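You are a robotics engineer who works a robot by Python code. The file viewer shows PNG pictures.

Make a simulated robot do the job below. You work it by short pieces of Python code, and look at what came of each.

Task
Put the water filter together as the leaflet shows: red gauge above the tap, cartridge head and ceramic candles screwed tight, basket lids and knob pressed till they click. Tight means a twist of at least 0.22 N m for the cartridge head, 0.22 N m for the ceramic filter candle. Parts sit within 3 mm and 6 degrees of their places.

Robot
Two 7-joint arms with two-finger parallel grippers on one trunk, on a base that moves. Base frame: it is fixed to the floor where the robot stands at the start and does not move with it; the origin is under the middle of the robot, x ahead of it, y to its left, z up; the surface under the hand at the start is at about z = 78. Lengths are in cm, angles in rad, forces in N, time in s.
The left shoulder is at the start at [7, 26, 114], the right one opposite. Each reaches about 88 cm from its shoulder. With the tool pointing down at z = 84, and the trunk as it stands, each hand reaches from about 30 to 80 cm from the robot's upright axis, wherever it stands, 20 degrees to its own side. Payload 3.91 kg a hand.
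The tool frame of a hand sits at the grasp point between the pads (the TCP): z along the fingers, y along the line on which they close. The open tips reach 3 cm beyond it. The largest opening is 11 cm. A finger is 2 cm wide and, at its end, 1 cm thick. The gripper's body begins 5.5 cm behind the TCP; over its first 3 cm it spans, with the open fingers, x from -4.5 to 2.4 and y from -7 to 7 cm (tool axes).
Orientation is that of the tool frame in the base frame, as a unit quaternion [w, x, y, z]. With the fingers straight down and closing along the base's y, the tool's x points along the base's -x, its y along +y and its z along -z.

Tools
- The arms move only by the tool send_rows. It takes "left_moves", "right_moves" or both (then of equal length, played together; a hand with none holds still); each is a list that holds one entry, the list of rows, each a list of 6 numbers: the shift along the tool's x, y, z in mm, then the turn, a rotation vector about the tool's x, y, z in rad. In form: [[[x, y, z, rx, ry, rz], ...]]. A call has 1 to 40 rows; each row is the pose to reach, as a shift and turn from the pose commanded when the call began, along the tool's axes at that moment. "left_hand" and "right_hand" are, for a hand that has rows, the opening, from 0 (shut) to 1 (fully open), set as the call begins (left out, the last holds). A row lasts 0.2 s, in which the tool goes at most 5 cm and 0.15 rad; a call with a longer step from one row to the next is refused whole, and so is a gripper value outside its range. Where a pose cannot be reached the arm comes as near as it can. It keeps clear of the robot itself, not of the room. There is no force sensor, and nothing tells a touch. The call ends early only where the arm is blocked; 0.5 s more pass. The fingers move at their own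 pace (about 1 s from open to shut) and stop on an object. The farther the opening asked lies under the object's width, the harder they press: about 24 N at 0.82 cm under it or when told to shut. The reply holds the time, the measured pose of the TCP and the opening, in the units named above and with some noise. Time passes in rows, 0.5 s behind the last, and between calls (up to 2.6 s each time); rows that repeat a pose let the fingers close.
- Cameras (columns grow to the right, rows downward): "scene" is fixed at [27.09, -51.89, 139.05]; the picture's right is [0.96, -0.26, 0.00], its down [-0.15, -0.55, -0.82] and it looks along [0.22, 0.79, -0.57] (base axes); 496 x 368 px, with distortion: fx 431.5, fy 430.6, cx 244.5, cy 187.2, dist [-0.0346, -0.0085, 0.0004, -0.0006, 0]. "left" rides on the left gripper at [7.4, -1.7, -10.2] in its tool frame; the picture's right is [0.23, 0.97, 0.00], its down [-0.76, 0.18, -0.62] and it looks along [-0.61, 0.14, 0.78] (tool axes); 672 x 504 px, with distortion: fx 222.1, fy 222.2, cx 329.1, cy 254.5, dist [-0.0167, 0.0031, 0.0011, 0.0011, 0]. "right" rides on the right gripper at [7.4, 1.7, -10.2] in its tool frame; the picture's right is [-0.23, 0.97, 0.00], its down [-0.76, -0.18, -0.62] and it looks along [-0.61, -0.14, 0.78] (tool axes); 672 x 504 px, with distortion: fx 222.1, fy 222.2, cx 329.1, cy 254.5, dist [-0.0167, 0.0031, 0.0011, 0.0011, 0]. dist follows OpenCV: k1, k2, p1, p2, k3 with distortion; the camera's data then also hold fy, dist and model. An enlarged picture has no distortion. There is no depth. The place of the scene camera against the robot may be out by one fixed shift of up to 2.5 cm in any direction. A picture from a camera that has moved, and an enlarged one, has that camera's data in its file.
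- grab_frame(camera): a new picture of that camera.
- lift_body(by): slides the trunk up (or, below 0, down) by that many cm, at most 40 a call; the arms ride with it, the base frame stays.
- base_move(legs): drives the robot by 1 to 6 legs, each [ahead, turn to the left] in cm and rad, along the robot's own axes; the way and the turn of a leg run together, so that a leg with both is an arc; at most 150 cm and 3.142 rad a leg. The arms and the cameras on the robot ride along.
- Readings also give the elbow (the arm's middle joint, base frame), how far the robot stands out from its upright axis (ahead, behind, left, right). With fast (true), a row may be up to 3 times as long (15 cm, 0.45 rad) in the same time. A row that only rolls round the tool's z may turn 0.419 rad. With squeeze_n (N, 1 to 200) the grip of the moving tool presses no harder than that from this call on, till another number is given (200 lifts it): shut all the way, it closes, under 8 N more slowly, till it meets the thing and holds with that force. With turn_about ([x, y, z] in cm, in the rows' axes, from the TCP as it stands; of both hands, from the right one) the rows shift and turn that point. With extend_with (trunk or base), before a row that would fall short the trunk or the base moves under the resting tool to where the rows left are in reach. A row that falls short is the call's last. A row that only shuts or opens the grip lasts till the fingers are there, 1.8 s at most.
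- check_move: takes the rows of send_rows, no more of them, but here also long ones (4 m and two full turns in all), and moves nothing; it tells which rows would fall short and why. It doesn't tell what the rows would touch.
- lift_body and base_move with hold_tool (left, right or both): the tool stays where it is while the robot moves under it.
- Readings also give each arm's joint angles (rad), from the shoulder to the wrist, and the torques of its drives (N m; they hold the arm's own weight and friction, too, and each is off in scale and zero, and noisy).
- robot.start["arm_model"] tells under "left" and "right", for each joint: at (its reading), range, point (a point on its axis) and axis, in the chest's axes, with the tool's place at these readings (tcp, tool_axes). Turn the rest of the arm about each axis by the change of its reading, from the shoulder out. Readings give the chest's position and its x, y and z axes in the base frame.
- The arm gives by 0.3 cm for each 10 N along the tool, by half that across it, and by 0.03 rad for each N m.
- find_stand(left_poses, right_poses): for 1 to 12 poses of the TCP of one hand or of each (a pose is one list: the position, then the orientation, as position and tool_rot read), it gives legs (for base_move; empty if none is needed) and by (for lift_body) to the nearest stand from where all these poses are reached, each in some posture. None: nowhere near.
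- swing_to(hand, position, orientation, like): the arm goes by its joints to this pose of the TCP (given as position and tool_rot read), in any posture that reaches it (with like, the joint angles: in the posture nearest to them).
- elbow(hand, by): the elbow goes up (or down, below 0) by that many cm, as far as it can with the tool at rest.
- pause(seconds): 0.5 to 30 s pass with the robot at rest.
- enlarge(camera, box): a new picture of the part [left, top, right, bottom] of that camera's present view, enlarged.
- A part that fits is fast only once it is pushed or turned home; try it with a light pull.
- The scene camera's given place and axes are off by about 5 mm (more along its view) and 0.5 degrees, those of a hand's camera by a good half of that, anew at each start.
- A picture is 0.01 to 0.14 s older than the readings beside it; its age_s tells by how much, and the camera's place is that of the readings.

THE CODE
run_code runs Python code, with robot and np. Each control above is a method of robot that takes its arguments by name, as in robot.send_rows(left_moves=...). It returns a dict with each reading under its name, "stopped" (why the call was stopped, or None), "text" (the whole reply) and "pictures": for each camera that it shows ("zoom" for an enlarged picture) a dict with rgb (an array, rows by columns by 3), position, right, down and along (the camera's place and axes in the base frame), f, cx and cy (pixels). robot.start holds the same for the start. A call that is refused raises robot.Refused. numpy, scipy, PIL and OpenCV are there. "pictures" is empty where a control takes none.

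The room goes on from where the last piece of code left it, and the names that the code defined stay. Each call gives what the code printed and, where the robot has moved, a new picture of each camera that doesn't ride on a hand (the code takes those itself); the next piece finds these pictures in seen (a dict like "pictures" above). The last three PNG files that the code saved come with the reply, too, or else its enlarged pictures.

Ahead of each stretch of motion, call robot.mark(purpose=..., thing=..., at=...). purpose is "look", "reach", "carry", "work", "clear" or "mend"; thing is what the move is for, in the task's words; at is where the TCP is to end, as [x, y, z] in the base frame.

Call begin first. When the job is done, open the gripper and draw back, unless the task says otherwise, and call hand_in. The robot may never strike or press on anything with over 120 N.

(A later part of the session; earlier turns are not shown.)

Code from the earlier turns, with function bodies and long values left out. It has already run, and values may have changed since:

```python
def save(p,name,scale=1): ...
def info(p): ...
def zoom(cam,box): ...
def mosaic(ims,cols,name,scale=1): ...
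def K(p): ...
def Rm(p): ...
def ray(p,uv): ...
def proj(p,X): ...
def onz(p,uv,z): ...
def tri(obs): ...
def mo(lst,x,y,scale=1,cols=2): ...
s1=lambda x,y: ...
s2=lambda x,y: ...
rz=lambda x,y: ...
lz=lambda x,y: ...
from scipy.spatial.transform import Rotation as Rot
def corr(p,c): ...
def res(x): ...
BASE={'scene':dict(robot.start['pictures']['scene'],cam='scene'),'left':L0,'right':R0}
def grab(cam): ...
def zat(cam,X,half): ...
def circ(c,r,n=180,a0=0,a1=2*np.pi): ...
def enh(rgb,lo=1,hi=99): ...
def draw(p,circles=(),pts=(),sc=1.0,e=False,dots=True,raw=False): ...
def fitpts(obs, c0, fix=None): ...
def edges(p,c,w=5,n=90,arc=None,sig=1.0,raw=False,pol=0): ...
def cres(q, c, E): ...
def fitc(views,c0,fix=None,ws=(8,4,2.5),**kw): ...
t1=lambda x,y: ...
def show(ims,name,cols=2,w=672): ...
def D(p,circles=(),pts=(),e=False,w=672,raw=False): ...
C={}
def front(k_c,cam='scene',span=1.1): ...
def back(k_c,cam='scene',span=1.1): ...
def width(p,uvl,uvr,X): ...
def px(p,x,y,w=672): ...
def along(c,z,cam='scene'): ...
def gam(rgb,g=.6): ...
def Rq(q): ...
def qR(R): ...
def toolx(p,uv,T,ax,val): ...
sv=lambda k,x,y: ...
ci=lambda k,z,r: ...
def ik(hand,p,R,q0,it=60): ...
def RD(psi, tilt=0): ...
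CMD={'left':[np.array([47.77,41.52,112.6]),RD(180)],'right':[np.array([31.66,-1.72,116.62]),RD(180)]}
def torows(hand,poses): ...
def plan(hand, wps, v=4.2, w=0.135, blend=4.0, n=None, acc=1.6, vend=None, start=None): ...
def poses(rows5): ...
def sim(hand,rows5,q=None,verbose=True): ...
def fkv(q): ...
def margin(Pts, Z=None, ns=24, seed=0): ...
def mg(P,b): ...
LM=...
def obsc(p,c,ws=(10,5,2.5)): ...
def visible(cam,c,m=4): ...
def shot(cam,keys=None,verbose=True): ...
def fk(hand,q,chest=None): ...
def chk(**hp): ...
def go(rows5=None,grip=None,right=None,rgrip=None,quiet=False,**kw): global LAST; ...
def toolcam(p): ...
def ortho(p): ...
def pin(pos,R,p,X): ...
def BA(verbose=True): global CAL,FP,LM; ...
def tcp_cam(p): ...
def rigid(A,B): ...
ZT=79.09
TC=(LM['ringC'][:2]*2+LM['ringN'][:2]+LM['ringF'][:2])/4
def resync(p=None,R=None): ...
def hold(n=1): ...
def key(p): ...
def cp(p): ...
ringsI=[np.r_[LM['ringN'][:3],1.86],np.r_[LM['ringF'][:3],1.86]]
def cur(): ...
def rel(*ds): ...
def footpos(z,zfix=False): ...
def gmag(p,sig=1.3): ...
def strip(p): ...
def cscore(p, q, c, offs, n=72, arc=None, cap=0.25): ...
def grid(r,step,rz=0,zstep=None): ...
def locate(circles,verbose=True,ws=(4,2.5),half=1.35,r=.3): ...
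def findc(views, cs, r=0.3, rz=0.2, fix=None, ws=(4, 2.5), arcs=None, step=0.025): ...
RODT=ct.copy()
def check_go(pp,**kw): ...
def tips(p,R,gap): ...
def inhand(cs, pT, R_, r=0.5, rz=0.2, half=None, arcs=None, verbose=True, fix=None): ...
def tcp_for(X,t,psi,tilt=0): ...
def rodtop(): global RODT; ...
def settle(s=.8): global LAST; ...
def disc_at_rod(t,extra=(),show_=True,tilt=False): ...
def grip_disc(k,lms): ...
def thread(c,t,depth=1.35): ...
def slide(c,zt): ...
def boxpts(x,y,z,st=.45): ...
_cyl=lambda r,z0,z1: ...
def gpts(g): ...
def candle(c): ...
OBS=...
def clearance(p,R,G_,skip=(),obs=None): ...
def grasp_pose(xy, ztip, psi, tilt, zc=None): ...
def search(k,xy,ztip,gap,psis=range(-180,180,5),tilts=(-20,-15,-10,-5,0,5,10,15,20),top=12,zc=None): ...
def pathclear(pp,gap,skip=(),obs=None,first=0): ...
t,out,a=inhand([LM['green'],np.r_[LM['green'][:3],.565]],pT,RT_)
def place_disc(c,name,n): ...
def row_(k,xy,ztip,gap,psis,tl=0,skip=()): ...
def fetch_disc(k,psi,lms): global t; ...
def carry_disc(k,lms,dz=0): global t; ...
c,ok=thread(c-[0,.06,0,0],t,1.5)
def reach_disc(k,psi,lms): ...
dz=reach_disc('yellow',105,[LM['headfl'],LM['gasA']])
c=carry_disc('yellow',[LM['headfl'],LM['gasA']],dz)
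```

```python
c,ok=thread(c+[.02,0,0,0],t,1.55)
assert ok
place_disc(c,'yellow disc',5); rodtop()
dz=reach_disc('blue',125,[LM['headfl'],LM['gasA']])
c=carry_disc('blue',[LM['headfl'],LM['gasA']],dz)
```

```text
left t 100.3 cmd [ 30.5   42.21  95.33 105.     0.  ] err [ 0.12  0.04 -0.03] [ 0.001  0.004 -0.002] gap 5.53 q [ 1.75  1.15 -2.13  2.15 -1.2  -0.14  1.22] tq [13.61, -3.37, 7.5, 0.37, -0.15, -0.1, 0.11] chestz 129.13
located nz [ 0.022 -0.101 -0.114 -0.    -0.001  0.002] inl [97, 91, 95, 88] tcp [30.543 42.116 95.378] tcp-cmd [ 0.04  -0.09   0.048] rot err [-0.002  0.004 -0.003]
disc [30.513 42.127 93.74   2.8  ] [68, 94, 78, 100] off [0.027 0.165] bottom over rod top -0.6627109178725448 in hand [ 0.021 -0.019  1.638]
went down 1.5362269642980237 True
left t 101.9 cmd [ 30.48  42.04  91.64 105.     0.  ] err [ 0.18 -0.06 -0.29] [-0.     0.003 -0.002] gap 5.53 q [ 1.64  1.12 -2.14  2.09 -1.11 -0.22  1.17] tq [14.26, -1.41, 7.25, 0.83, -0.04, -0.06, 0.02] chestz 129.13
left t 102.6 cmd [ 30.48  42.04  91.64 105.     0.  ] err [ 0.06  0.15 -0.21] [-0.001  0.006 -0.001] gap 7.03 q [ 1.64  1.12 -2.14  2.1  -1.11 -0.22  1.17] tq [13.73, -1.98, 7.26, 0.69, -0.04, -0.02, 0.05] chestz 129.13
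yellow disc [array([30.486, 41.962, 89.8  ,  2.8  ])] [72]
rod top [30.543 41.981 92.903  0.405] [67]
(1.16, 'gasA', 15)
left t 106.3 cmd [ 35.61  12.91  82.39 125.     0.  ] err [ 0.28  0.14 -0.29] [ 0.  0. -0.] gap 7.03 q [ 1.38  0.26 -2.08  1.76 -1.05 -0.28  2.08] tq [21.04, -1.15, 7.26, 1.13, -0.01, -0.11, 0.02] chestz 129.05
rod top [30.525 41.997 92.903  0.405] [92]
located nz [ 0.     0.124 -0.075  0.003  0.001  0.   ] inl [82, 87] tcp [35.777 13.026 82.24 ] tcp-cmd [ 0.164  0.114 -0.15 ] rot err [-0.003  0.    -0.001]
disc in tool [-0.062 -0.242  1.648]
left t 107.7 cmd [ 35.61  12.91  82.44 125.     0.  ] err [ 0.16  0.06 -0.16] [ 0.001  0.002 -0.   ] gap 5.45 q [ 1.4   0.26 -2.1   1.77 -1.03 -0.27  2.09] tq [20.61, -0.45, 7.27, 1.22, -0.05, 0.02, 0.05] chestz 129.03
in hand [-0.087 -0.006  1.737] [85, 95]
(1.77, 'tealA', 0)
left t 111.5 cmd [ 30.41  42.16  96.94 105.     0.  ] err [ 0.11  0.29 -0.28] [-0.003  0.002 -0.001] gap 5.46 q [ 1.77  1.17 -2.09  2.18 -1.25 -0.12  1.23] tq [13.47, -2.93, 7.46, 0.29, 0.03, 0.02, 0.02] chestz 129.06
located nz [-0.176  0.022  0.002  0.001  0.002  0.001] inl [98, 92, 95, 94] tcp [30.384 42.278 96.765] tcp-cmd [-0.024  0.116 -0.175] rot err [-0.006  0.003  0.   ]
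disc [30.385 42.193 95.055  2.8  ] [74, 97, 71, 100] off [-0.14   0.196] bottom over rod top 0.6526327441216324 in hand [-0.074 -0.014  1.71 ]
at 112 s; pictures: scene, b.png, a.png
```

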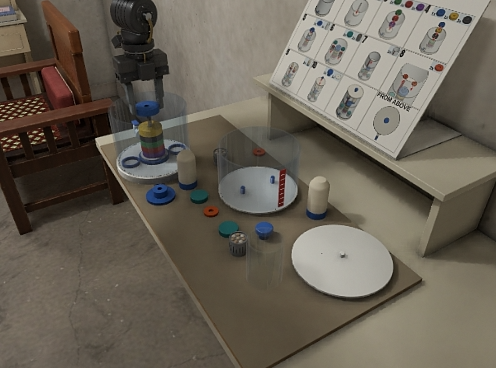

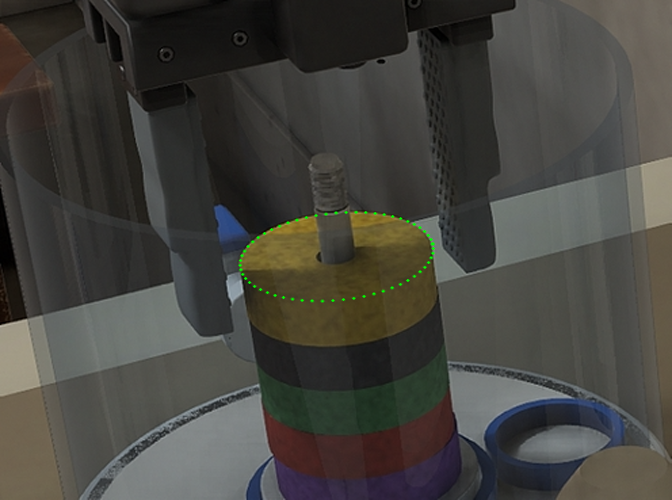

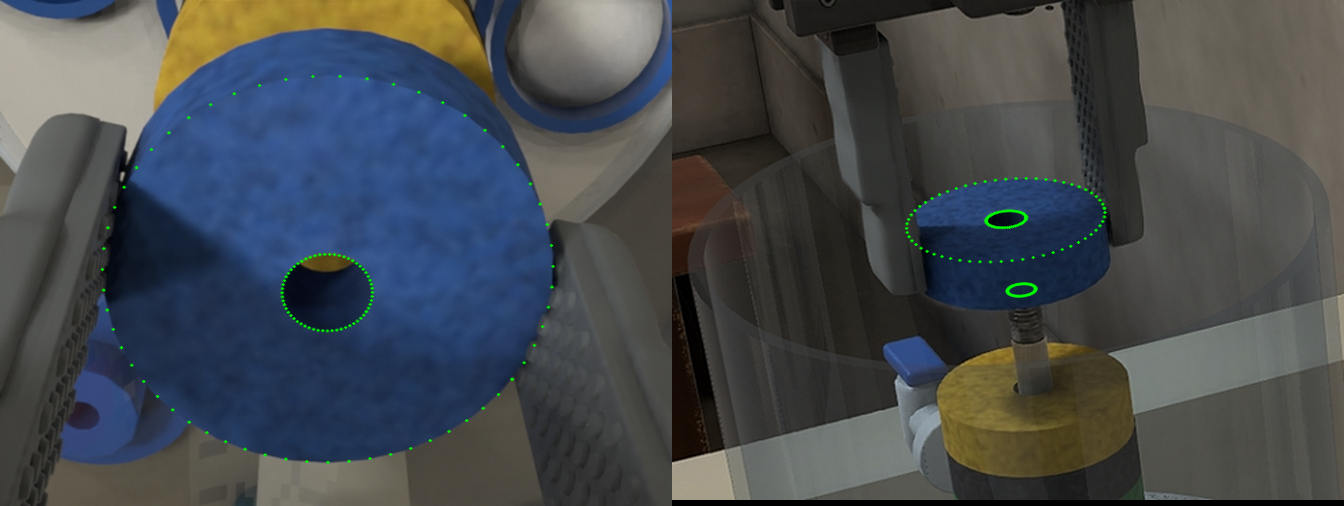

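```python
c,ok=thread(c+[.035,-.07,0,0],t,1.35)
assert ok
place_disc(c,'blue disc',6); rodtop()
pT,R_,pics=locate([LM['ringN'],LM['ringF']]+ringsI)
a=zat('left',[*TC,89],4.5); b=zat('scene',[*TC,87],6)
print(findc([a,b],[[*RODT[:2],91.3,2.8]]))
a2=zat('left',RODT[:3],1.5); b2=zat('scene',RODT[:3],1.5); print(findc([a2,b2],[RODT]))
show([D(a),D(b)],'a.png')
row_('sleeve',C['sleeve'][:2],84.6,8.4,range(60,150,15))
```

```text
left t 113.4 cmd [ 30.51  42.04  95.59 105.     0.  ] err [-0.03  0.11 -0.15] [-0.003  0.002 -0.002] gap 5.46 q [ 1.76  1.15 -2.13  2.17 -1.2  -0.14  1.23] tq [13.78, -2.77, 7.6, 0.63, -0.02, -0.01, 0.0] chestz 129.08
located nz [ 0.022 -0.003 -0.049  0.001 -0.     0.   ] inl [94, 91, 95, 91] tcp [30.449 42.047 95.53 ] tcp-cmd [-0.065  0.01  -0.06 ] rot err [-0.005  0.003 -0.   ]
disc [30.45  41.963 93.818  2.8  ] [75, 90, 75, 100] off [-0.075 -0.034] bottom over rod top -0.5849439888326202 in hand [-0.074 -0.013  1.712]
went down 1.2375767329542526 True
left t 114.5 cmd [ 30.59  42.07  93.32 105.     0.  ] err [ 0.   -0.01 -0.03] [-0.003  0.002 -0.001] gap 5.46 q [ 1.7   1.13 -2.14  2.13 -1.15 -0.18  1.2 ] tq [13.85, -2.11, 7.13, 0.77, 0.0, -0.09, 0.03] chestz 129.08
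left t 115.0 cmd [ 30.59  42.07  93.32 105.     0.  ] err [ 0.01 -0.   -0.06] [-0.003  0.002 -0.001] gap 7.07 q [ 1.7   1.13 -2.14  2.13 -1.15 -0.18  1.2 ] tq [14.5, -2.77, 7.34, 0.74, -0.09, -0.01, 0.07] chestz 129.08
blue disc [array([30.569, 41.879, 91.3  ,  2.8  ])] [67]
rod top [30.539 41.963 92.903  0.405] [97]
located nz [-0.048  0.013 -0.053  0.    -0.     0.001] inl [98, 90, 94, 90] tcp [30.588 41.998 93.286] tcp-cmd [-0.    -0.073 -0.036] rot err [-0.005  0.002  0.001]
([array([30.58 , 41.906, 91.278,  2.8  ])], [61, 70])
([array([30.556, 41.964, 92.899,  0.405])], [82, 85])
sleeve [(60, 3.29, 'basA'), (75, 4.31, 'lid'), (90, 4.32, 'lid'), (105, 4.32, 'lid'), (120, 4.38, 'lid'), (135, 4.64, 'lid')]
at 115 s; pictures: scene, b.png, a.png
```

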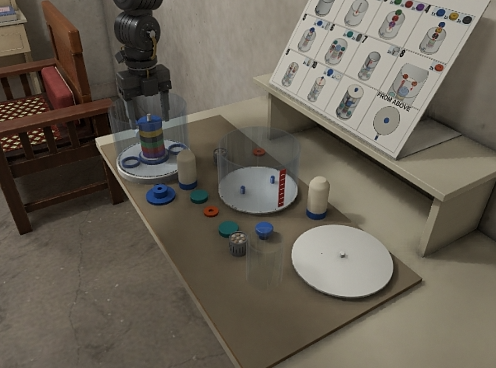

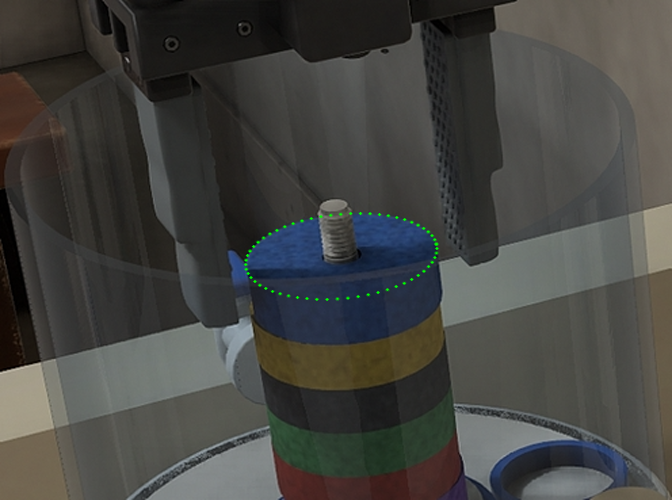

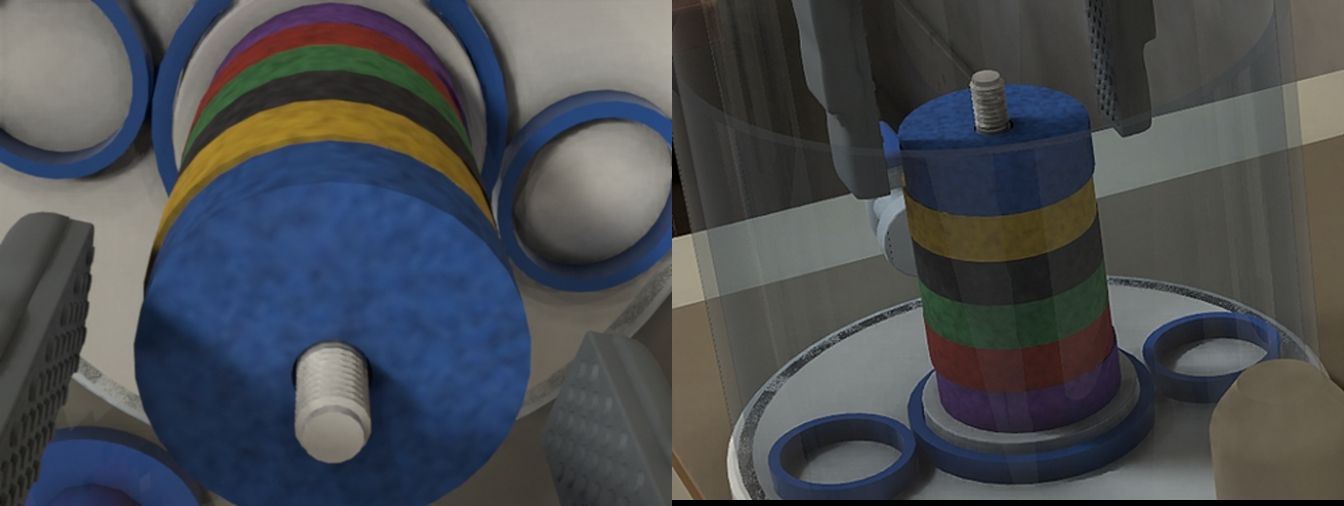

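```python
RODT=np.array([30.55,41.963,92.9,.405]); BLUE=np.array([30.578,41.9,91.28,2.8])
X=C['sleeve'][:2]; c0=cur()
robot.mark(purpose='reach',thing='clear sleeve',at=[*X,87.7])
check_go(plan('left',[(*c0[:2],102,105,0),(*X,101,105,0),(*X,87.7,105,0)],blend=[4,7],vend=.9),grip=8.4)
sl=[C['sleeve'],C['sleevei']]
pT,R_,pics=locate([LM['lid'],C['tealA'],C['knob']],r=.3)
t,out,a=inhand(sl,pT,R_,r=.5,rz=.1); print(out)
grab('scene'); b=zat('scene',[*X,85],7)
show([D(a,out,e=True),D(b,out,tips(pT,R_,8.4),e=True)],'a.png')
```

```text
left t 119.3 cmd [ 45.71  -1.82  87.7  105.     0.  ] err [-0.02  0.08 -0.16] [-0.003  0.002 -0.001] gap 8.33 q [ 1.5  -0.17 -2.11  1.17 -1.06  0.14  1.65] tq [23.09, -0.77, 6.49, -0.92, 0.02, -0.11, 0.01] chestz 129.26
located nz [ 0.051 -0.009  0.054 -0.    -0.    -0.   ] inl [68, 32] tcp [45.775 -1.825 87.548] tcp-cmd [ 0.069 -0.004 -0.152] rot err [-0.004  0.002  0.   ]
in hand [ 0.054 -0.103 -0.541] [75, 81]
[array([45.662, -1.798, 88.089,  3.302]), array([45.659, -1.804, 88.091,  2.906])]
at 119 s; pictures: scene, a.png
```

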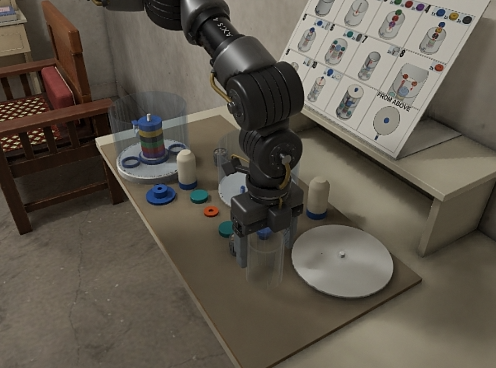

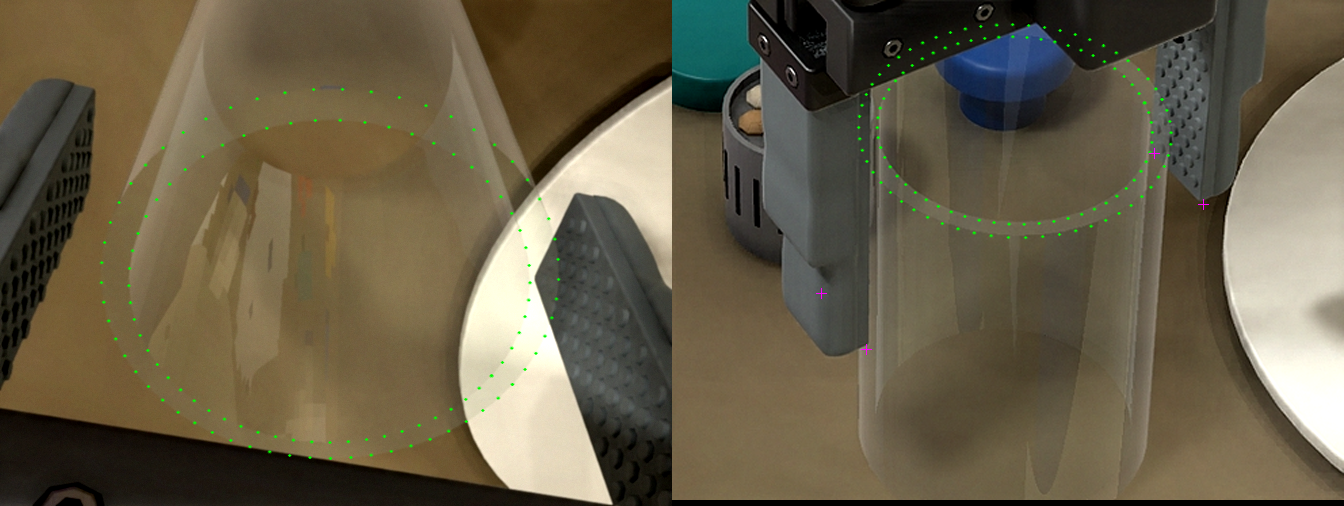

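```python
r=go(hold(),grip=0,squeeze_n=12)
pT,R_,pics=locate([LM['lid'],C['tealA'],C['knob']],r=.3)
X=pT+R_@t*[1,1,1]; X[2]=88.1
t,out,a=inhand([[*X,3.3],[*X,2.905]],pT,R_,r=.3,rz=.1)
a2=zat('left',[*X[:2],ZT],4.2); ob,i=findc([a2],[[*out[0][:2],ZT,2.905]],r=.2,rz=0,fix=[2]); tb=R_.T@(ob[0][:3]-pT); print('bottom',tb,i,ob[0])
im=[D(a,out,e=True),D(a2,ob,e=True)]
OBS.pop('sleeve'); tS=t.copy()
robot.mark(purpose='carry',thing='clear sleeve',at=[*RODT[:2],90.8])
g=tcp_for([30.56,41.95,91.95+9.02],t,105)+[0,0,.1]; c0=cur(); u=(g[:2]-c0[:2])/np.linalg.norm(g[:2]-c0[:2])
pp=plan('left',[(*c0[:2],103,105,0),(*(g[:2]-16*u),107,105,0),(*g[:2],107,105,0),(*g,105,0)],blend=[6,5,3],acc=1.0,vend=.7)
r=check_go(pp); settle(.5)
def sleeve_pos(ims=()):
    pT,R_,pics=locate([LM['ringN'],LM['ringF']]+ringsI); grab('scene')
    X=pT+R_@tS; a=zat('left',X,4.2); b=zat('scene',X-[0,0,4.5],7.5)
    top,i=findc([a],[[*X,3.3],[*X,2.905]],r=.2,rz=.1); print('top',top[0],i,'in hand',R_.T@(top[0][:3]-pT))
    Xb=pT+R_@(R_.T@(top[0][:3]-pT)+[0,0,9.02]); a2=zat('left',Xb,4.2); b2=zat('scene',Xb,4)
    bot,i=findc([a2,b2],[[*Xb,3.3],[*Xb,2.905]],r=.25,rz=0,fix=[2]); print('bottom',bot[0],i,'by tool axis',Xb)
    show([D(a,top,e=True),D(b,top+bot,e=True),D(a2,bot,e=True),D(b2,bot,e=True)],'a.png'); return top[0],bot[0]
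top,bot=sleeve_pos(); show(im,'b.png')
```

```text
left t 120.7 cmd [ 45.71  -1.82  87.7  105.     0.  ] err [ 0.03  0.07 -0.16] [-0.002  0.004 -0.001] gap 6.47 q [ 1.5  -0.17 -2.11  1.16 -1.06  0.14  1.65] tq [24.32, -1.63, 6.89, -1.0, -0.09, 0.0, 0.04] chestz 129.26
located nz [ 0.117 -0.047  0.055  0.001 -0.    -0.002] inl [57, 42] tcp [45.871 -1.819 87.495] tcp-cmd [ 0.165  0.003 -0.205] rot err [-0.004  0.002  0.001]
in hand [ 0.055 -0.01  -0.618] [72, 78]
bottom [ 0.114 -0.009  8.405] [45] [45.815 -1.742 79.09   2.905]
left t 125.3 cmd [ 30.58  41.9  100.45 105.     0.  ] err [-0.05  0.08 -0.09] [-0.     0.003  0.   ] gap 6.44 q [ 1.96  1.14 -2.2   2.23 -1.26 -0.04  1.29] tq [14.29, -5.67, 7.7, 0.23, -0.04, -0.04, 0.1] chestz 129.21
located nz [-0.039 -0.073 -0.099 -0.     0.    -0.   ] inl [95, 90, 94, 85] tcp [ 30.599  41.914 100.487] tcp-cmd [0.016 0.015 0.035] rot err [ 0.     0.001 -0.001]
top [ 30.577  41.965 101.105   3.3  ] [62, 67] in hand [ 0.055 -0.01  -0.618]
bottom [30.541 42.019 92.085  3.3  ] [42, 38, 32, 15] by tool axis [30.565 41.965 92.085]
at 126 s; pictures: scene, a.png, b.png
```

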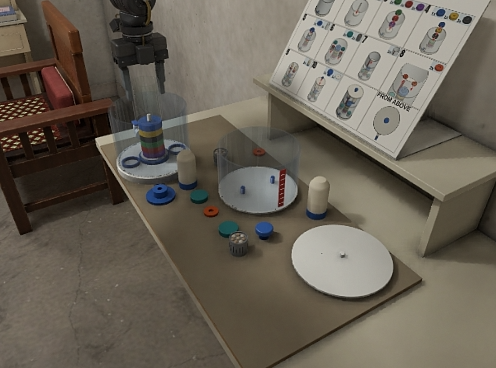

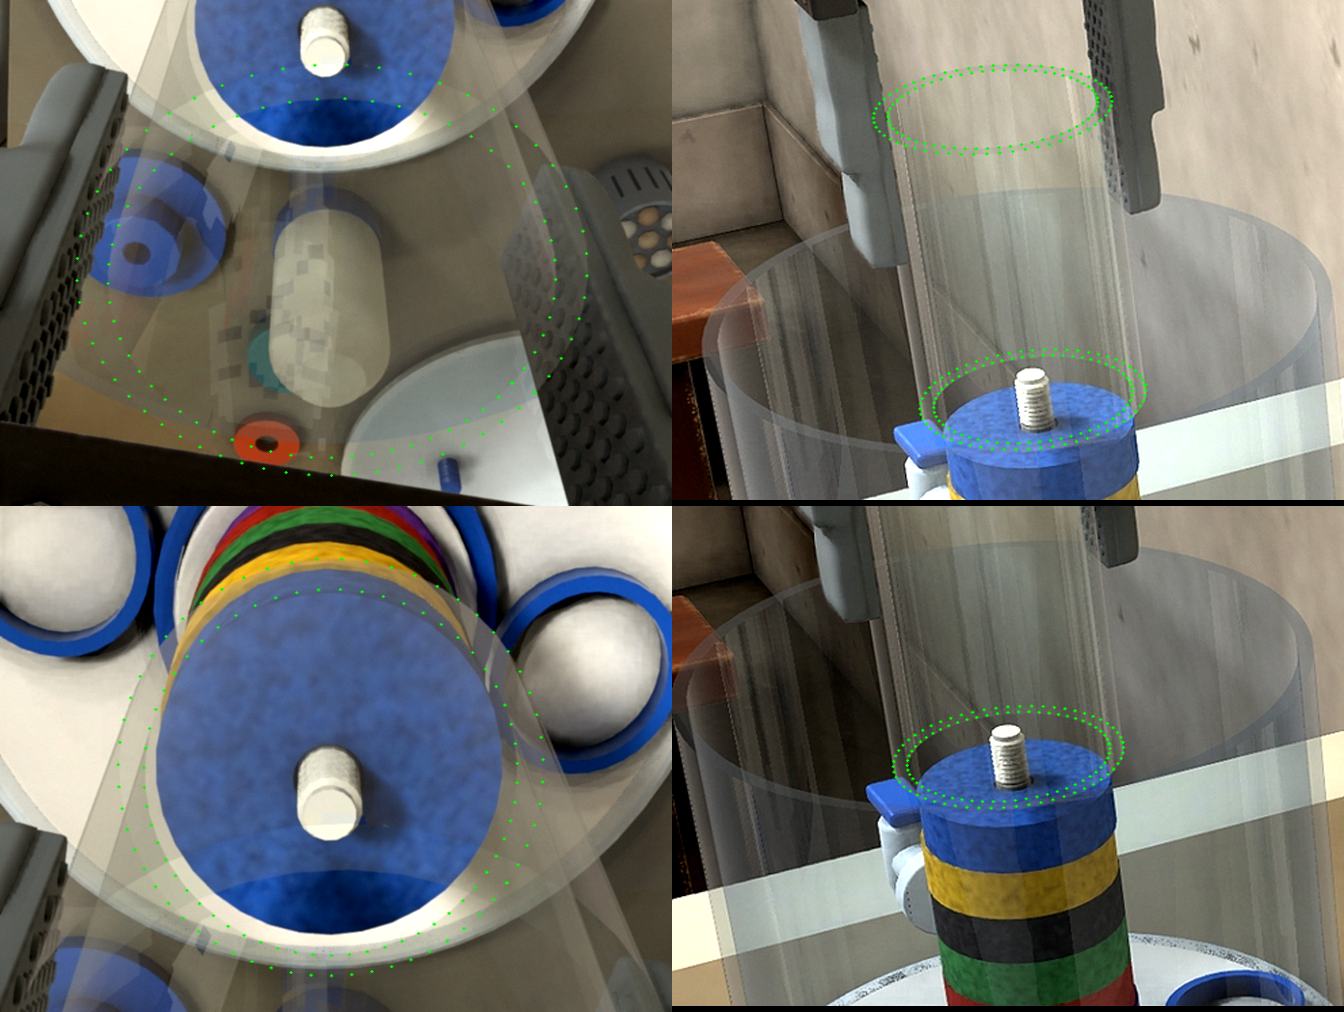

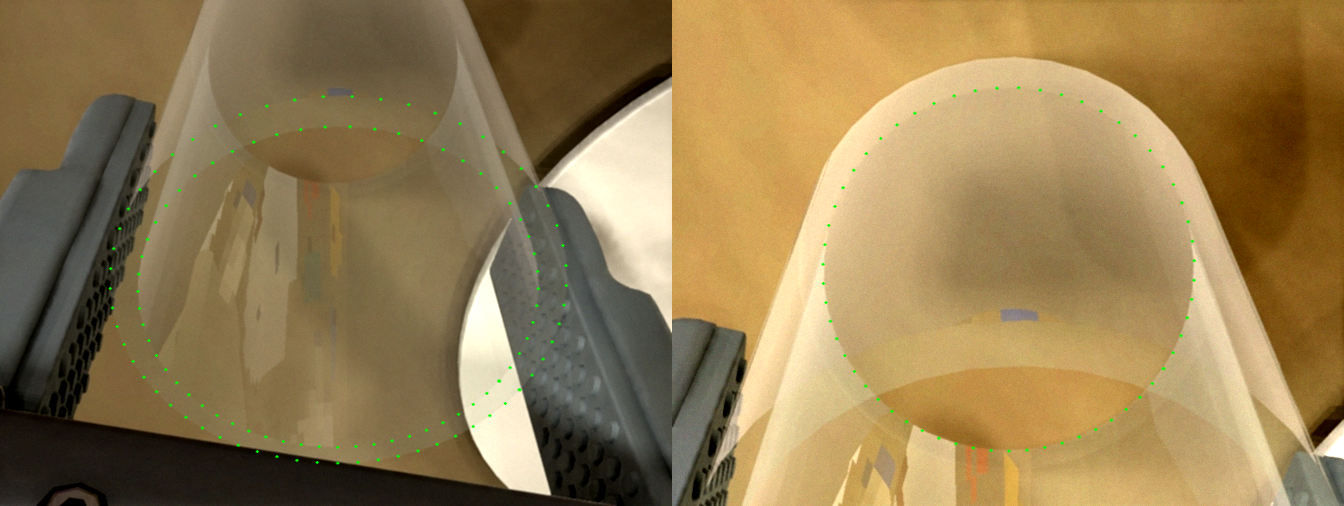

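```python
d=(.01,-.06)
go(rel((*d,-.15),(*d,-.35),(*d,-.55)))
tb=np.array([.114,-.009,8.405])
def sleeve_pos(show_=True):
    pT,R_,pics=locate([LM['ringN'],LM['ringF']]+ringsI); grab('scene')
    X=pT+R_@tS; a=zat('left',X,4.2)
    top,i=findc([a],[[*X,3.3],[*X,2.905]],r=.3,rz=.5); print('top',top[0],i,'in hand',R_.T@(top[0][:3]-pT))
    Xb=top[0][:3]+R_@(tb-tS); a2=zat('left',Xb,4.2); b2=zat('scene',Xb,4)
    bot,i=findc([a2],[[*Xb,3.3],[*Xb,2.905]],r=.15,rz=0,fix=[2]); print('bottom',bot[0],i,'by grip',Xb)
    if show_: show([D(a2,bot,e=True),D(b2,bot,e=True)],'a.png')
    return top[0],bot[0],Xb
top,bot,Xb=sleeve_pos()
```

```text
left t 126.9 cmd [ 30.59  41.84  99.9  105.     0.  ] err [ 0.12  0.07 -0.11] [0.001 0.004 0.   ] gap 6.44 q [ 1.94  1.14 -2.2   2.22 -1.25 -0.05  1.29] tq [13.54, -5.68, 7.62, 0.34, 0.01, -0.1, 0.1] chestz 129.21
located nz [-0.143 -0.051 -0.072 -0.     0.001  0.001] inl [97, 87, 95, 85] tcp [30.661 41.755 99.875] tcp-cmd [ 0.068 -0.084 -0.026] rot err [-0.001  0.002 -0.   ]
top [ 30.639  41.806 100.494   3.3  ] [67, 72] in hand [ 0.055 -0.01  -0.618]
bottom [30.608 41.858 91.47   3.3  ] [50, 38] by grip [30.608 41.854 91.47 ]
at 127 s; pictures: scene, a.png
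```

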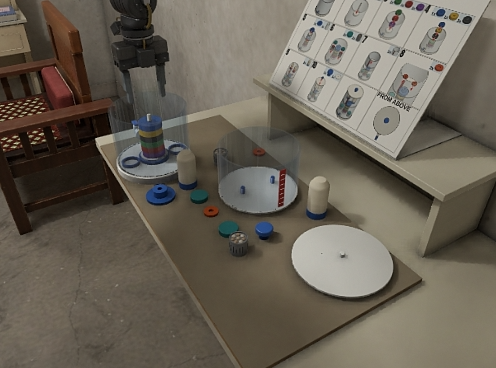

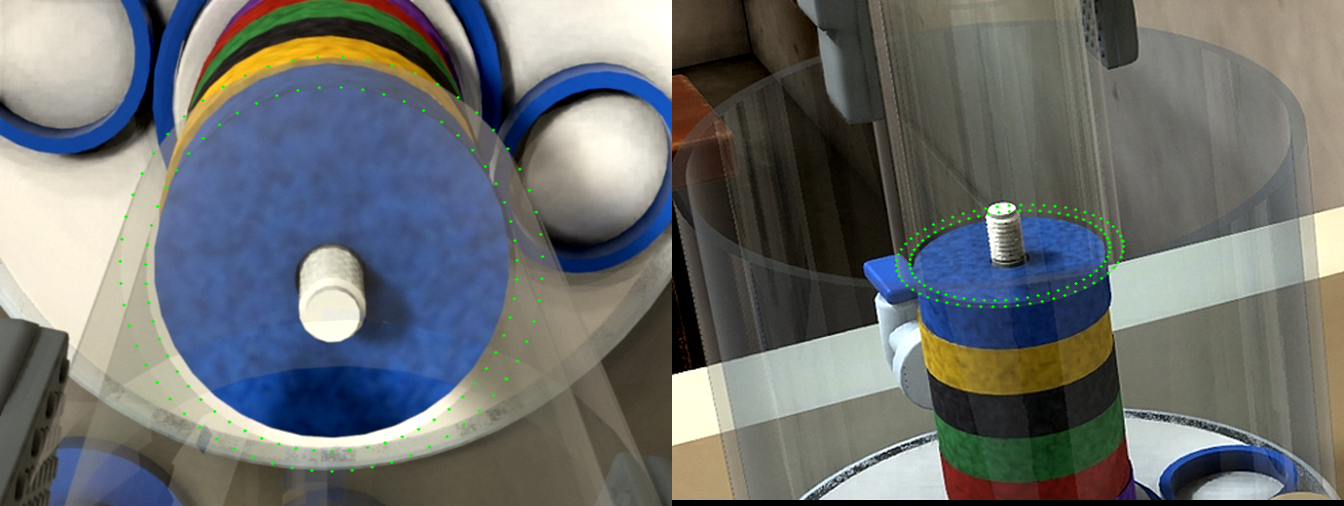

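```python
go(rel((-.02,.03,-.2),(-.025,.035,-.45),(-.04,.05,-.8),(-.07,.08,-1.2),(-.08,.09,-1.55),(-.08,.09,-1.9),(-.08,.09,-2.25)))
top,bot,Xb=sleeve_pos()
```

```text
left t 128.7 cmd [ 30.51  41.93  97.65 105.     0.  ] err [-0.03 -0.04 -0.11] [-0.002  0.004  0.   ] gap 6.44 q [ 1.88  1.14 -2.21  2.2  -1.21 -0.1   1.26] tq [13.58, -5.16, 7.71, 0.18, 0.01, -0.11, -0.03] chestz 129.22
located nz [-0.006 -0.041 -0.12   0.    -0.     0.001] inl [97, 87, 95, 88] tcp [30.457 41.888 97.665] tcp-cmd [-0.056 -0.042  0.013] rot err [-0.     0.001 -0.   ]
top [30.435 41.939 98.283  3.3  ] [64, 60] in hand [ 0.055 -0.01  -0.618]
bottom [30.407 41.993 89.26   3.3  ] [51, 28] by grip [30.407 41.993 89.26 ]
at 129 s; pictures: scene, a.png
```

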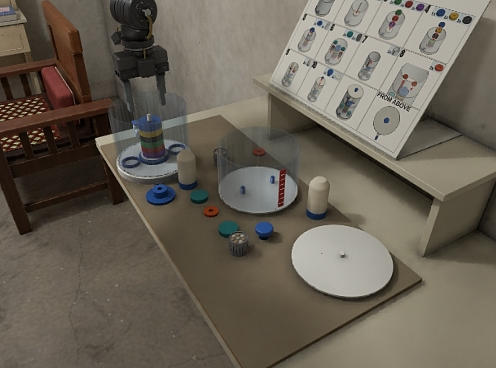

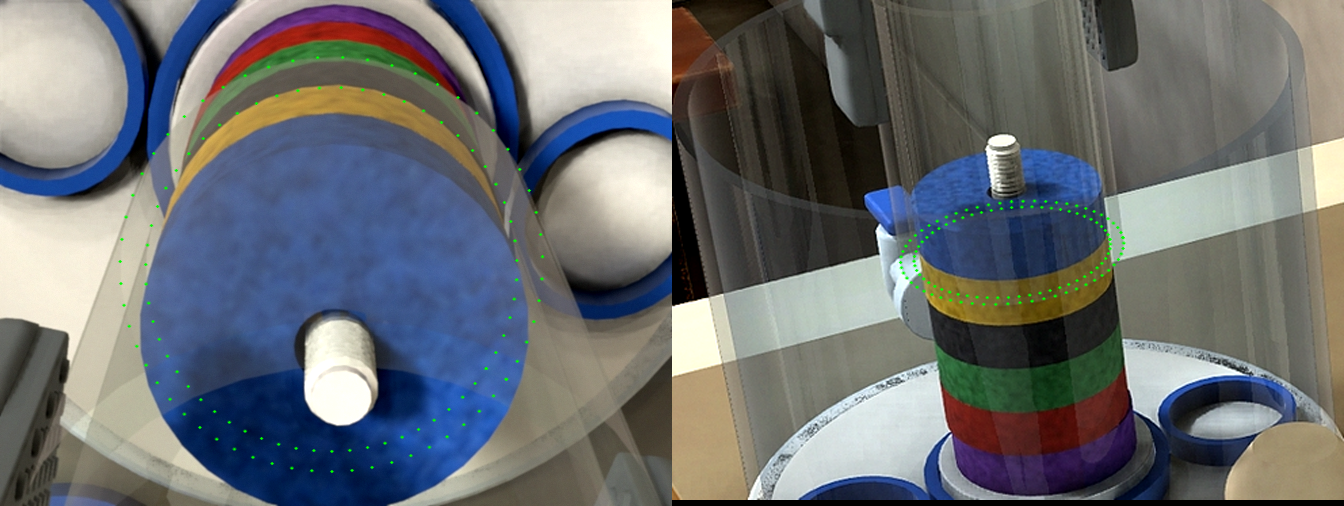

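```python
go(rel((.04,0,-.3),(.05,0,-.8),(.05,0,-1.3),(.05,0,-1.9),(.05,0,-2.5),(.05,0,-3.0),(.05,0,-3.3)))
top,bot,Xb=sleeve_pos()
```

```text
left t 130.5 cmd [ 30.56  41.93  94.35 105.     0.  ] err [-0.05  0.02 -0.05] [-0.002  0.004  0.   ] gap 6.44 q [ 1.72  1.14 -2.13  2.14 -1.17 -0.17  1.22] tq [14.77, -2.82, 7.3, 0.91, -0.11, -0.01, 0.1] chestz 129.24
located nz [-0.029 -0.058 -0.054  0.001  0.    -0.001] inl [98, 90, 92, 81] tcp [30.56  41.895 94.306] tcp-cmd [-0.003 -0.035 -0.046] rot err [-0.001  0.002 -0.   ]
top [30.538 41.946 94.924  3.3  ] [58, 65] in hand [ 0.055 -0.01  -0.618]
bottom [30.52  41.942 85.901  3.3  ] [44, 31] by grip [30.505 41.995 85.901]
at 130 s; pictures: scene, a.png
```

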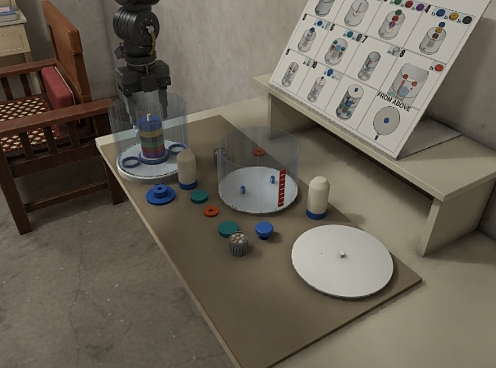

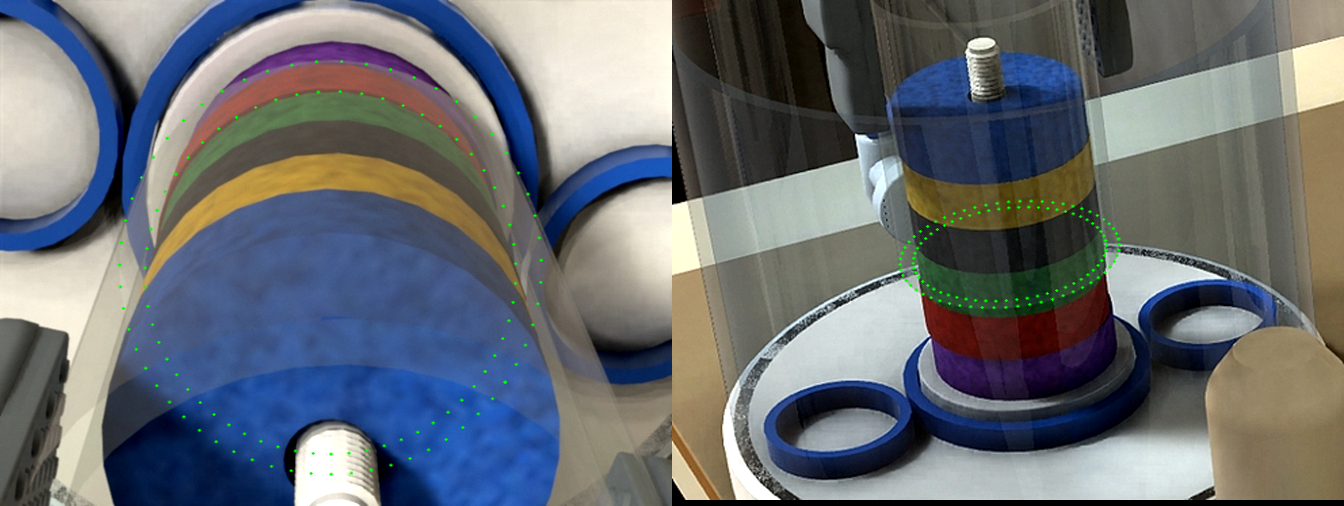

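```python
go(rel((0,.02,-.3),(0,.03,-.7),(0,.03,-1.2),(0.01,.03,-1.7),(.02,.03,-2.2),(.02,.03,-2.7),(.02,.03,-3.2),(.02,.02,-3.55)))
top,bot,Xb=sleeve_pos()
```

```text
left t 132.5 cmd [ 30.58  41.95  90.8  105.     0.  ] err [ 0.02 -0.02 -0.04] [0.001 0.002 0.   ] gap 6.48 q [ 1.62  1.11 -2.14  2.08 -1.09 -0.23  1.16] tq [14.97, -1.33, 7.16, 1.11, -0.11, -0.09, 0.09] chestz 129.26
located nz [-0.024  0.088 -0.073  0.002  0.001 -0.   ] inl [88, 74, 97, 75] tcp [30.626 41.959 90.847] tcp-cmd [0.043 0.009 0.045] rot err [-0.001  0.    -0.   ]
top [30.761 41.756 90.9    3.3  ] [40, 82] in hand [-0.231  0.078 -0.053]
bottom [30.575 41.957 81.876  3.3  ] [32, 30] by grip [30.746 41.805 81.876]
at 133 s; pictures: scene, a.png
```

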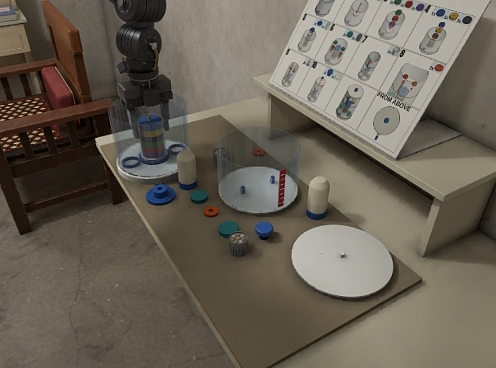

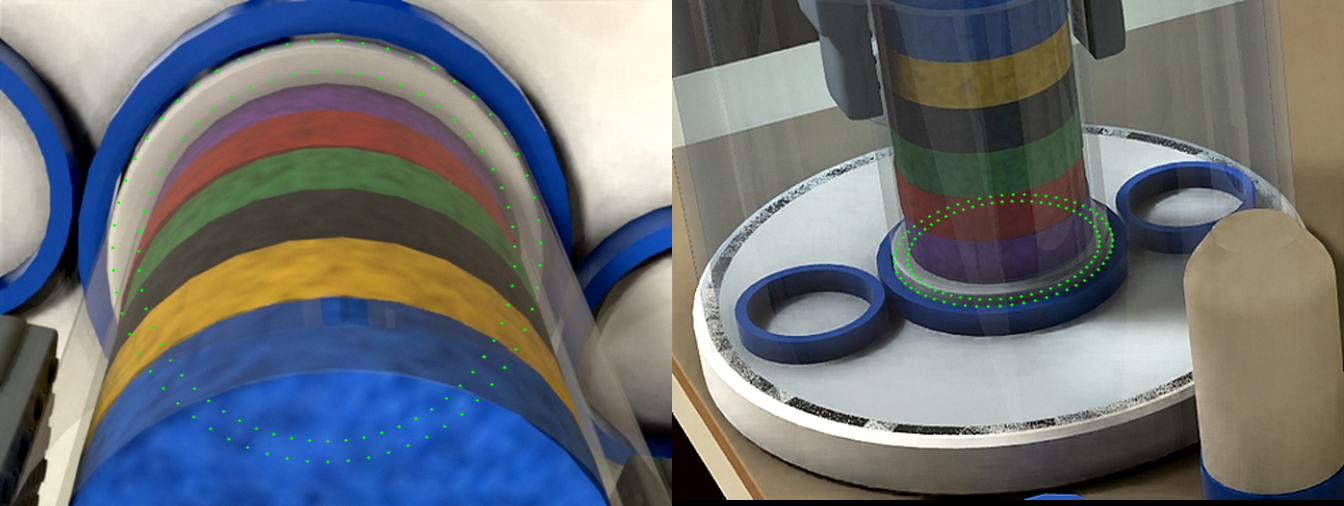

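```python
robot.mark(purpose='clear',thing='clear sleeve',at=[*RODT[:2],101])
go(hold(),grip=8.2,squeeze_n=200); rodtop()
pT,R_,pics=locate([LM['ringN'],LM['ringF']]+ringsI)
a=zat('left',[*TC,90.5],4.5); b=zat('scene',[*TC,87],6)
o,i=findc([a,b],[[*RODT[:2],91.32,3.3]],r=.15,rz=.1);print(o,i)
a2=zat('left',RODT[:3],1.5); b2=zat('scene',RODT[:3],1.5); rt,i=findc([a2,b2],[RODT]);print(rt,i)
show([D(a,o),D(b,o+[[*o[0][:2],82.3,3.3]])],'a.png')
H=LM['headfl'][:2]
for psi in (110,115,120,125,130,135,140,145,150,160,170,180,190):
    p=grasp_pose(H,80.05,psi,0); G_=gpts(4.6); R=RD(psi)
    W=G_@R.T+p; d=np.hypot(*(W[:,:2]-TC).T)-9.08; d[W[:,2]>95.3]=9; j=d.argmin()
    print(psi,clearance(p,R,G_,('head',)),clearance(p,R,G_,('head','lower')),round(d[j],2),G_[j])
```

```text
left t 133.1 cmd [ 30.58  41.95  90.8  105.     0.  ] err [ 0.04 -0.02 -0.05] [0.001 0.002 0.   ] gap 8.17 q [ 1.62  1.11 -2.14  2.08 -1.09 -0.23  1.16] tq [14.31, -1.74, 7.11, 0.81, -0.04, -0.05, 0.06] chestz 129.26
rod top [30.539 41.958 92.9    0.405] [82]
located nz [-0.025  0.086 -0.066  0.002  0.001 -0.001] inl [92, 81, 91, 81] tcp [30.648 41.957 90.84 ] tcp-cmd [0.064 0.008 0.038] rot err [-0.001  0.     0.   ]
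[array([30.571, 42.115, 91.371,  3.3  ])] [71, 85]
[array([30.638, 41.802, 92.712,  0.405])] [90, 44]
110 (-1.65, 'lower') (0.66, 'candA') -2.05 [ 10.202  -1.011 -11.368]
115 (-1.06, 'lower') (0.67, 'candA') -1.21 [ 10.202  -1.011 -11.368]
120 (-0.33, 'lower') (0.64, 'candA') -0.33 [ 10.202  -1.011 -11.368]
125 (0.53, 'lower') (0.58, 'candA') 0.53 [  9.414  -0.826 -10.35 ]
130 (0.3, 'lower') (0.49, 'candA') 0.3 [ 2.4  5.6 -7.5]
135 (-0.03, 'lower') (0.44, 'candA') -0.03 [ 2.4  5.6 -7.5]
140 (-0.3, 'lower') (0.44, 'candA') -0.3 [ 2.4  5.6 -7.5]
145 (-0.51, 'lower') (0.53, 'candA') -0.51 [ 2.4  5.6 -7.5]
150 (-0.64, 'lower') (0.81, 'candA') -0.64 [ 2.4  5.6 -7.5]
160 (-0.66, 'lower') (1.54, 'candA') -0.66 [ 2.4  5.6 -7.5]
170 (-0.38, 'lower') (2.21, 'candA') -0.38 [ 2.4  5.6 -7.5]
180 (-0.2, 'lower') (2.49, 'candA') -0.2 [-0.218  5.6   -7.5  ]
190 (-0.46, 'lower') (2.55, 'candA') -0.46 [-2.4  5.6 -7.5]
at 133 s; pictures: scene, a.png
```

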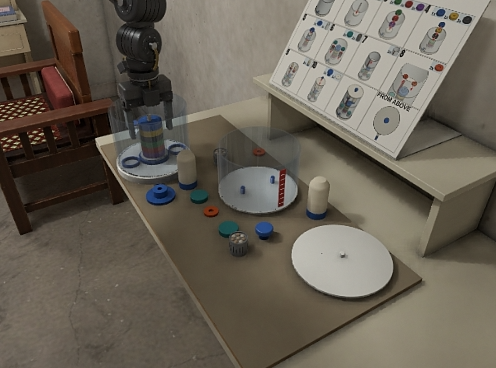

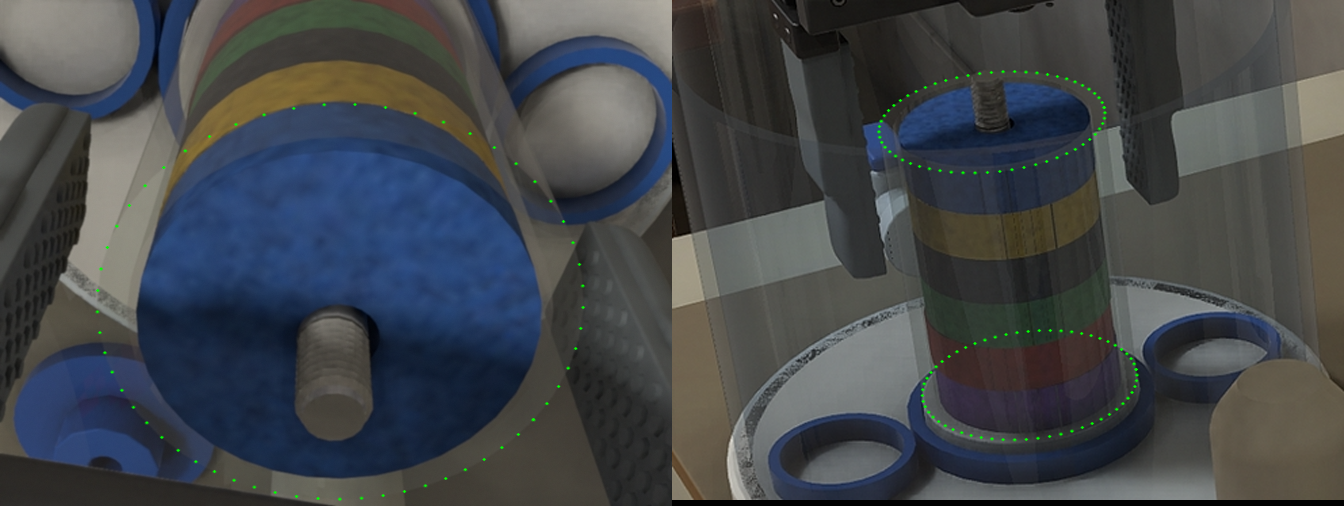

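```python
g=grasp_pose(H+[0,-1.1],80.08,178,0); c0=cur()
robot.mark(purpose='reach',thing='cartridge head',at=[float(v) for v in g])
pp=plan('left',[(*c0[:2],102.5,125,0),(*(g[:2]+[0,-.5]),101,176,0),(*(g[:2]+[0,-.2]),93,178,0),(*g,178,0)],blend=[4,4,2],vend=.7)
print(pathclear(pp,6.6,skip=('head',),first=6),pathclear(pp,6.6,skip=('lower',))); sim('left',pp)
check_go(pp,grip=6.6)
pT,R_,pics=locate([LM['headfl'],C['headtop'],C['tealB']],r=.4); print('head in tool',R_.T@(LM['headfl'][:3]-pT),clearance(pT,R_,gpts(6.6),('head',)))
grab('scene');show([BASE['left']['rgb'],D(zat('scene',[*H,83],7),[LM['headfl']],tips(pT,R_,6.6))],'a.png')
```

```text
(0.9, 'lower', 17) (0.28, 'head', 17)
left 18 q [ 1.132  0.729 -1.713  2.011 -1.303 -0.479  2.776] elbow [ 26.472  48.747 115.845] err 0.0464
left hand would fall short: row 11, 12, 13, 14 (row 11: joint 7 at its end (1 is at the shoulder); short by 1.8 cm and 0.07 rad; another posture of the arm reaches the last pose; with extend_with the robot looks for a place from which the rows are in reach)
Traceback (most recent call last):
  File "code64", line 6, in <module>
    check_go(pp,grip=6.6)
    ~~~~~~~~^^^^^^^^^^^^^
  File "code36", line 6, in check_go
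    if 'every row' not in t: print(t); raise RuntimeError('reach')
                                       ^^^^^^^^^^^^^^^^^^^^^^^^^^^
RuntimeError: reach
at 133 s; pictures: scene
```

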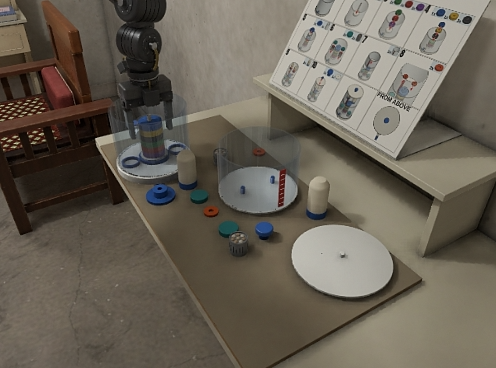

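```python
g=grasp_pose(H+[-.1,-1.15],80.08,173,0); c0=cur()
pp=plan('left',[(*c0[:2],102.5,120,0),(*(g[:2]+[0,-.6]),101,160,0),(*(g[:2]+[0,-.3]),91,169,0),(*g,173,0)],blend=[4,4,2],vend=.7)
print(pathclear(pp,6.6,skip=('head',),first=6),pathclear(pp,6.6,skip=('lower',)))
check_go(pp,grip=6.6)
pT,R_,pics=locate([LM['headfl'],C['headtop'],C['tealB']],r=.4); print('head in tool',R_.T@(LM['headfl'][:3]-pT),clearance(pT,R_,gpts(6.6),('head',)))
grab('scene');show([BASE['left']['rgb'],D(zat('scene',[*H,83],7),[LM['headfl']],tips(pT,R_,6.6))],'a.png')
```

```text
(0.87, 'lower', 15) (0.28, 'head', 15)
left t 136.8 cmd [ 30.19  26.34  83.08 173.     0.  ] err [-0.08  0.17 -0.31] [ 0.002  0.006 -0.002] gap 6.6 q [ 1.38  0.65 -2.14  2.05 -1.01 -0.43  2.76] tq [17.82, 0.24, 6.2, 1.75, 0.05, -0.11, 0.01] chestz 128.99
located nz [ 0.001  0.059 -0.028  0.001  0.001 -0.   ] inl [77, 34, 20] tcp [30.129 26.456 82.935] tcp-cmd [-0.059  0.118 -0.145] rot err [ 0.001  0.003 -0.003]
head in tool [-0.04   1.043  3.141] (0.76, 'lower')
at 137 s; pictures: scene, a.png
```

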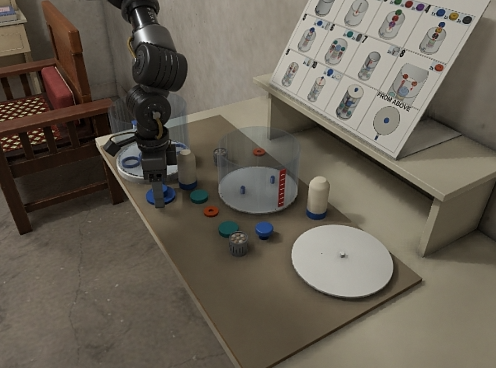

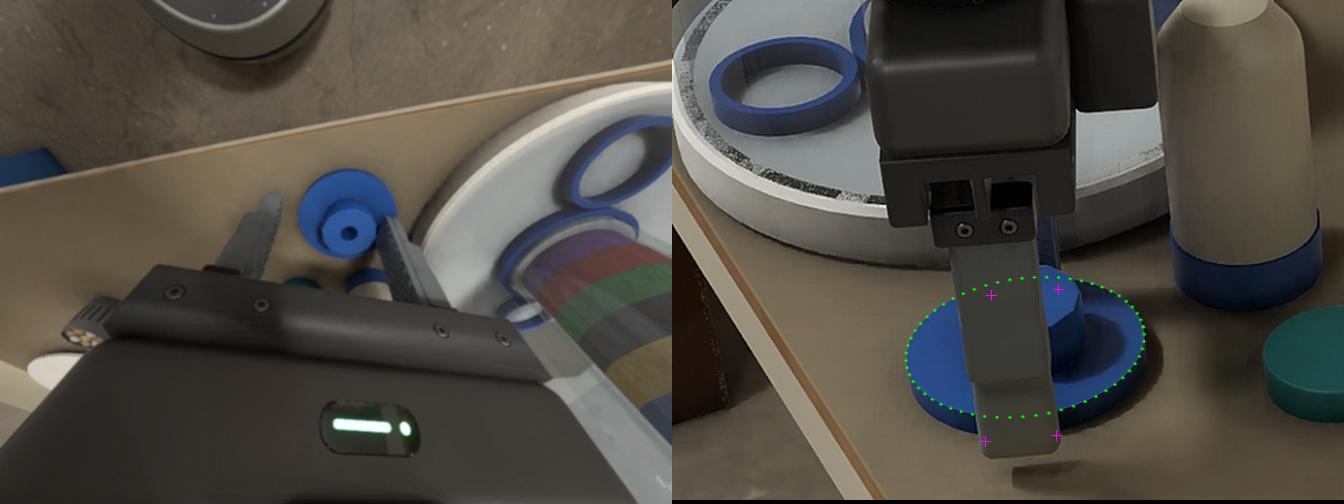

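```python
r=go(hold(),grip=0,squeeze_n=18)
pT,R_,pics=locate([LM['ringN'],C['tealB'],LM['gasA']],r=.3)
X=pT+R_@[0,0,1.54]; X[2]=81.4
tH,out,a=inhand([[*X,.52],[*X,1.67],[*X[:2],79.8,3.305]],pT,R_,r=.6,rz=.15,half=4.3)
grab('scene'); show([D(a,out),D(zat('scene',X,5),out)],'a.png')
```

```text
left t 138.5 cmd [ 30.19  26.34  83.08 173.     0.  ] err [-0.08  0.19 -0.26] [-0.002 -0.002 -0.002] gap 3.31 q [ 1.38  0.65 -2.14  2.05 -1.01 -0.44  2.76] tq [17.68, -0.03, 6.25, 1.92, -0.1, -0.13, 0.1] chestz 128.99
located nz [-0.042 -0.007 -0.003 -0.    -0.004 -0.001] inl [72, 25, 28] tcp [30.207 26.503 82.894] tcp-cmd [ 0.018  0.164 -0.186] rot err [ 0.002 -0.002  0.001]
in hand [ 0.008 -0.008  1.559] [87, 51, 77]
at 139 s; pictures: scene, a.png
```

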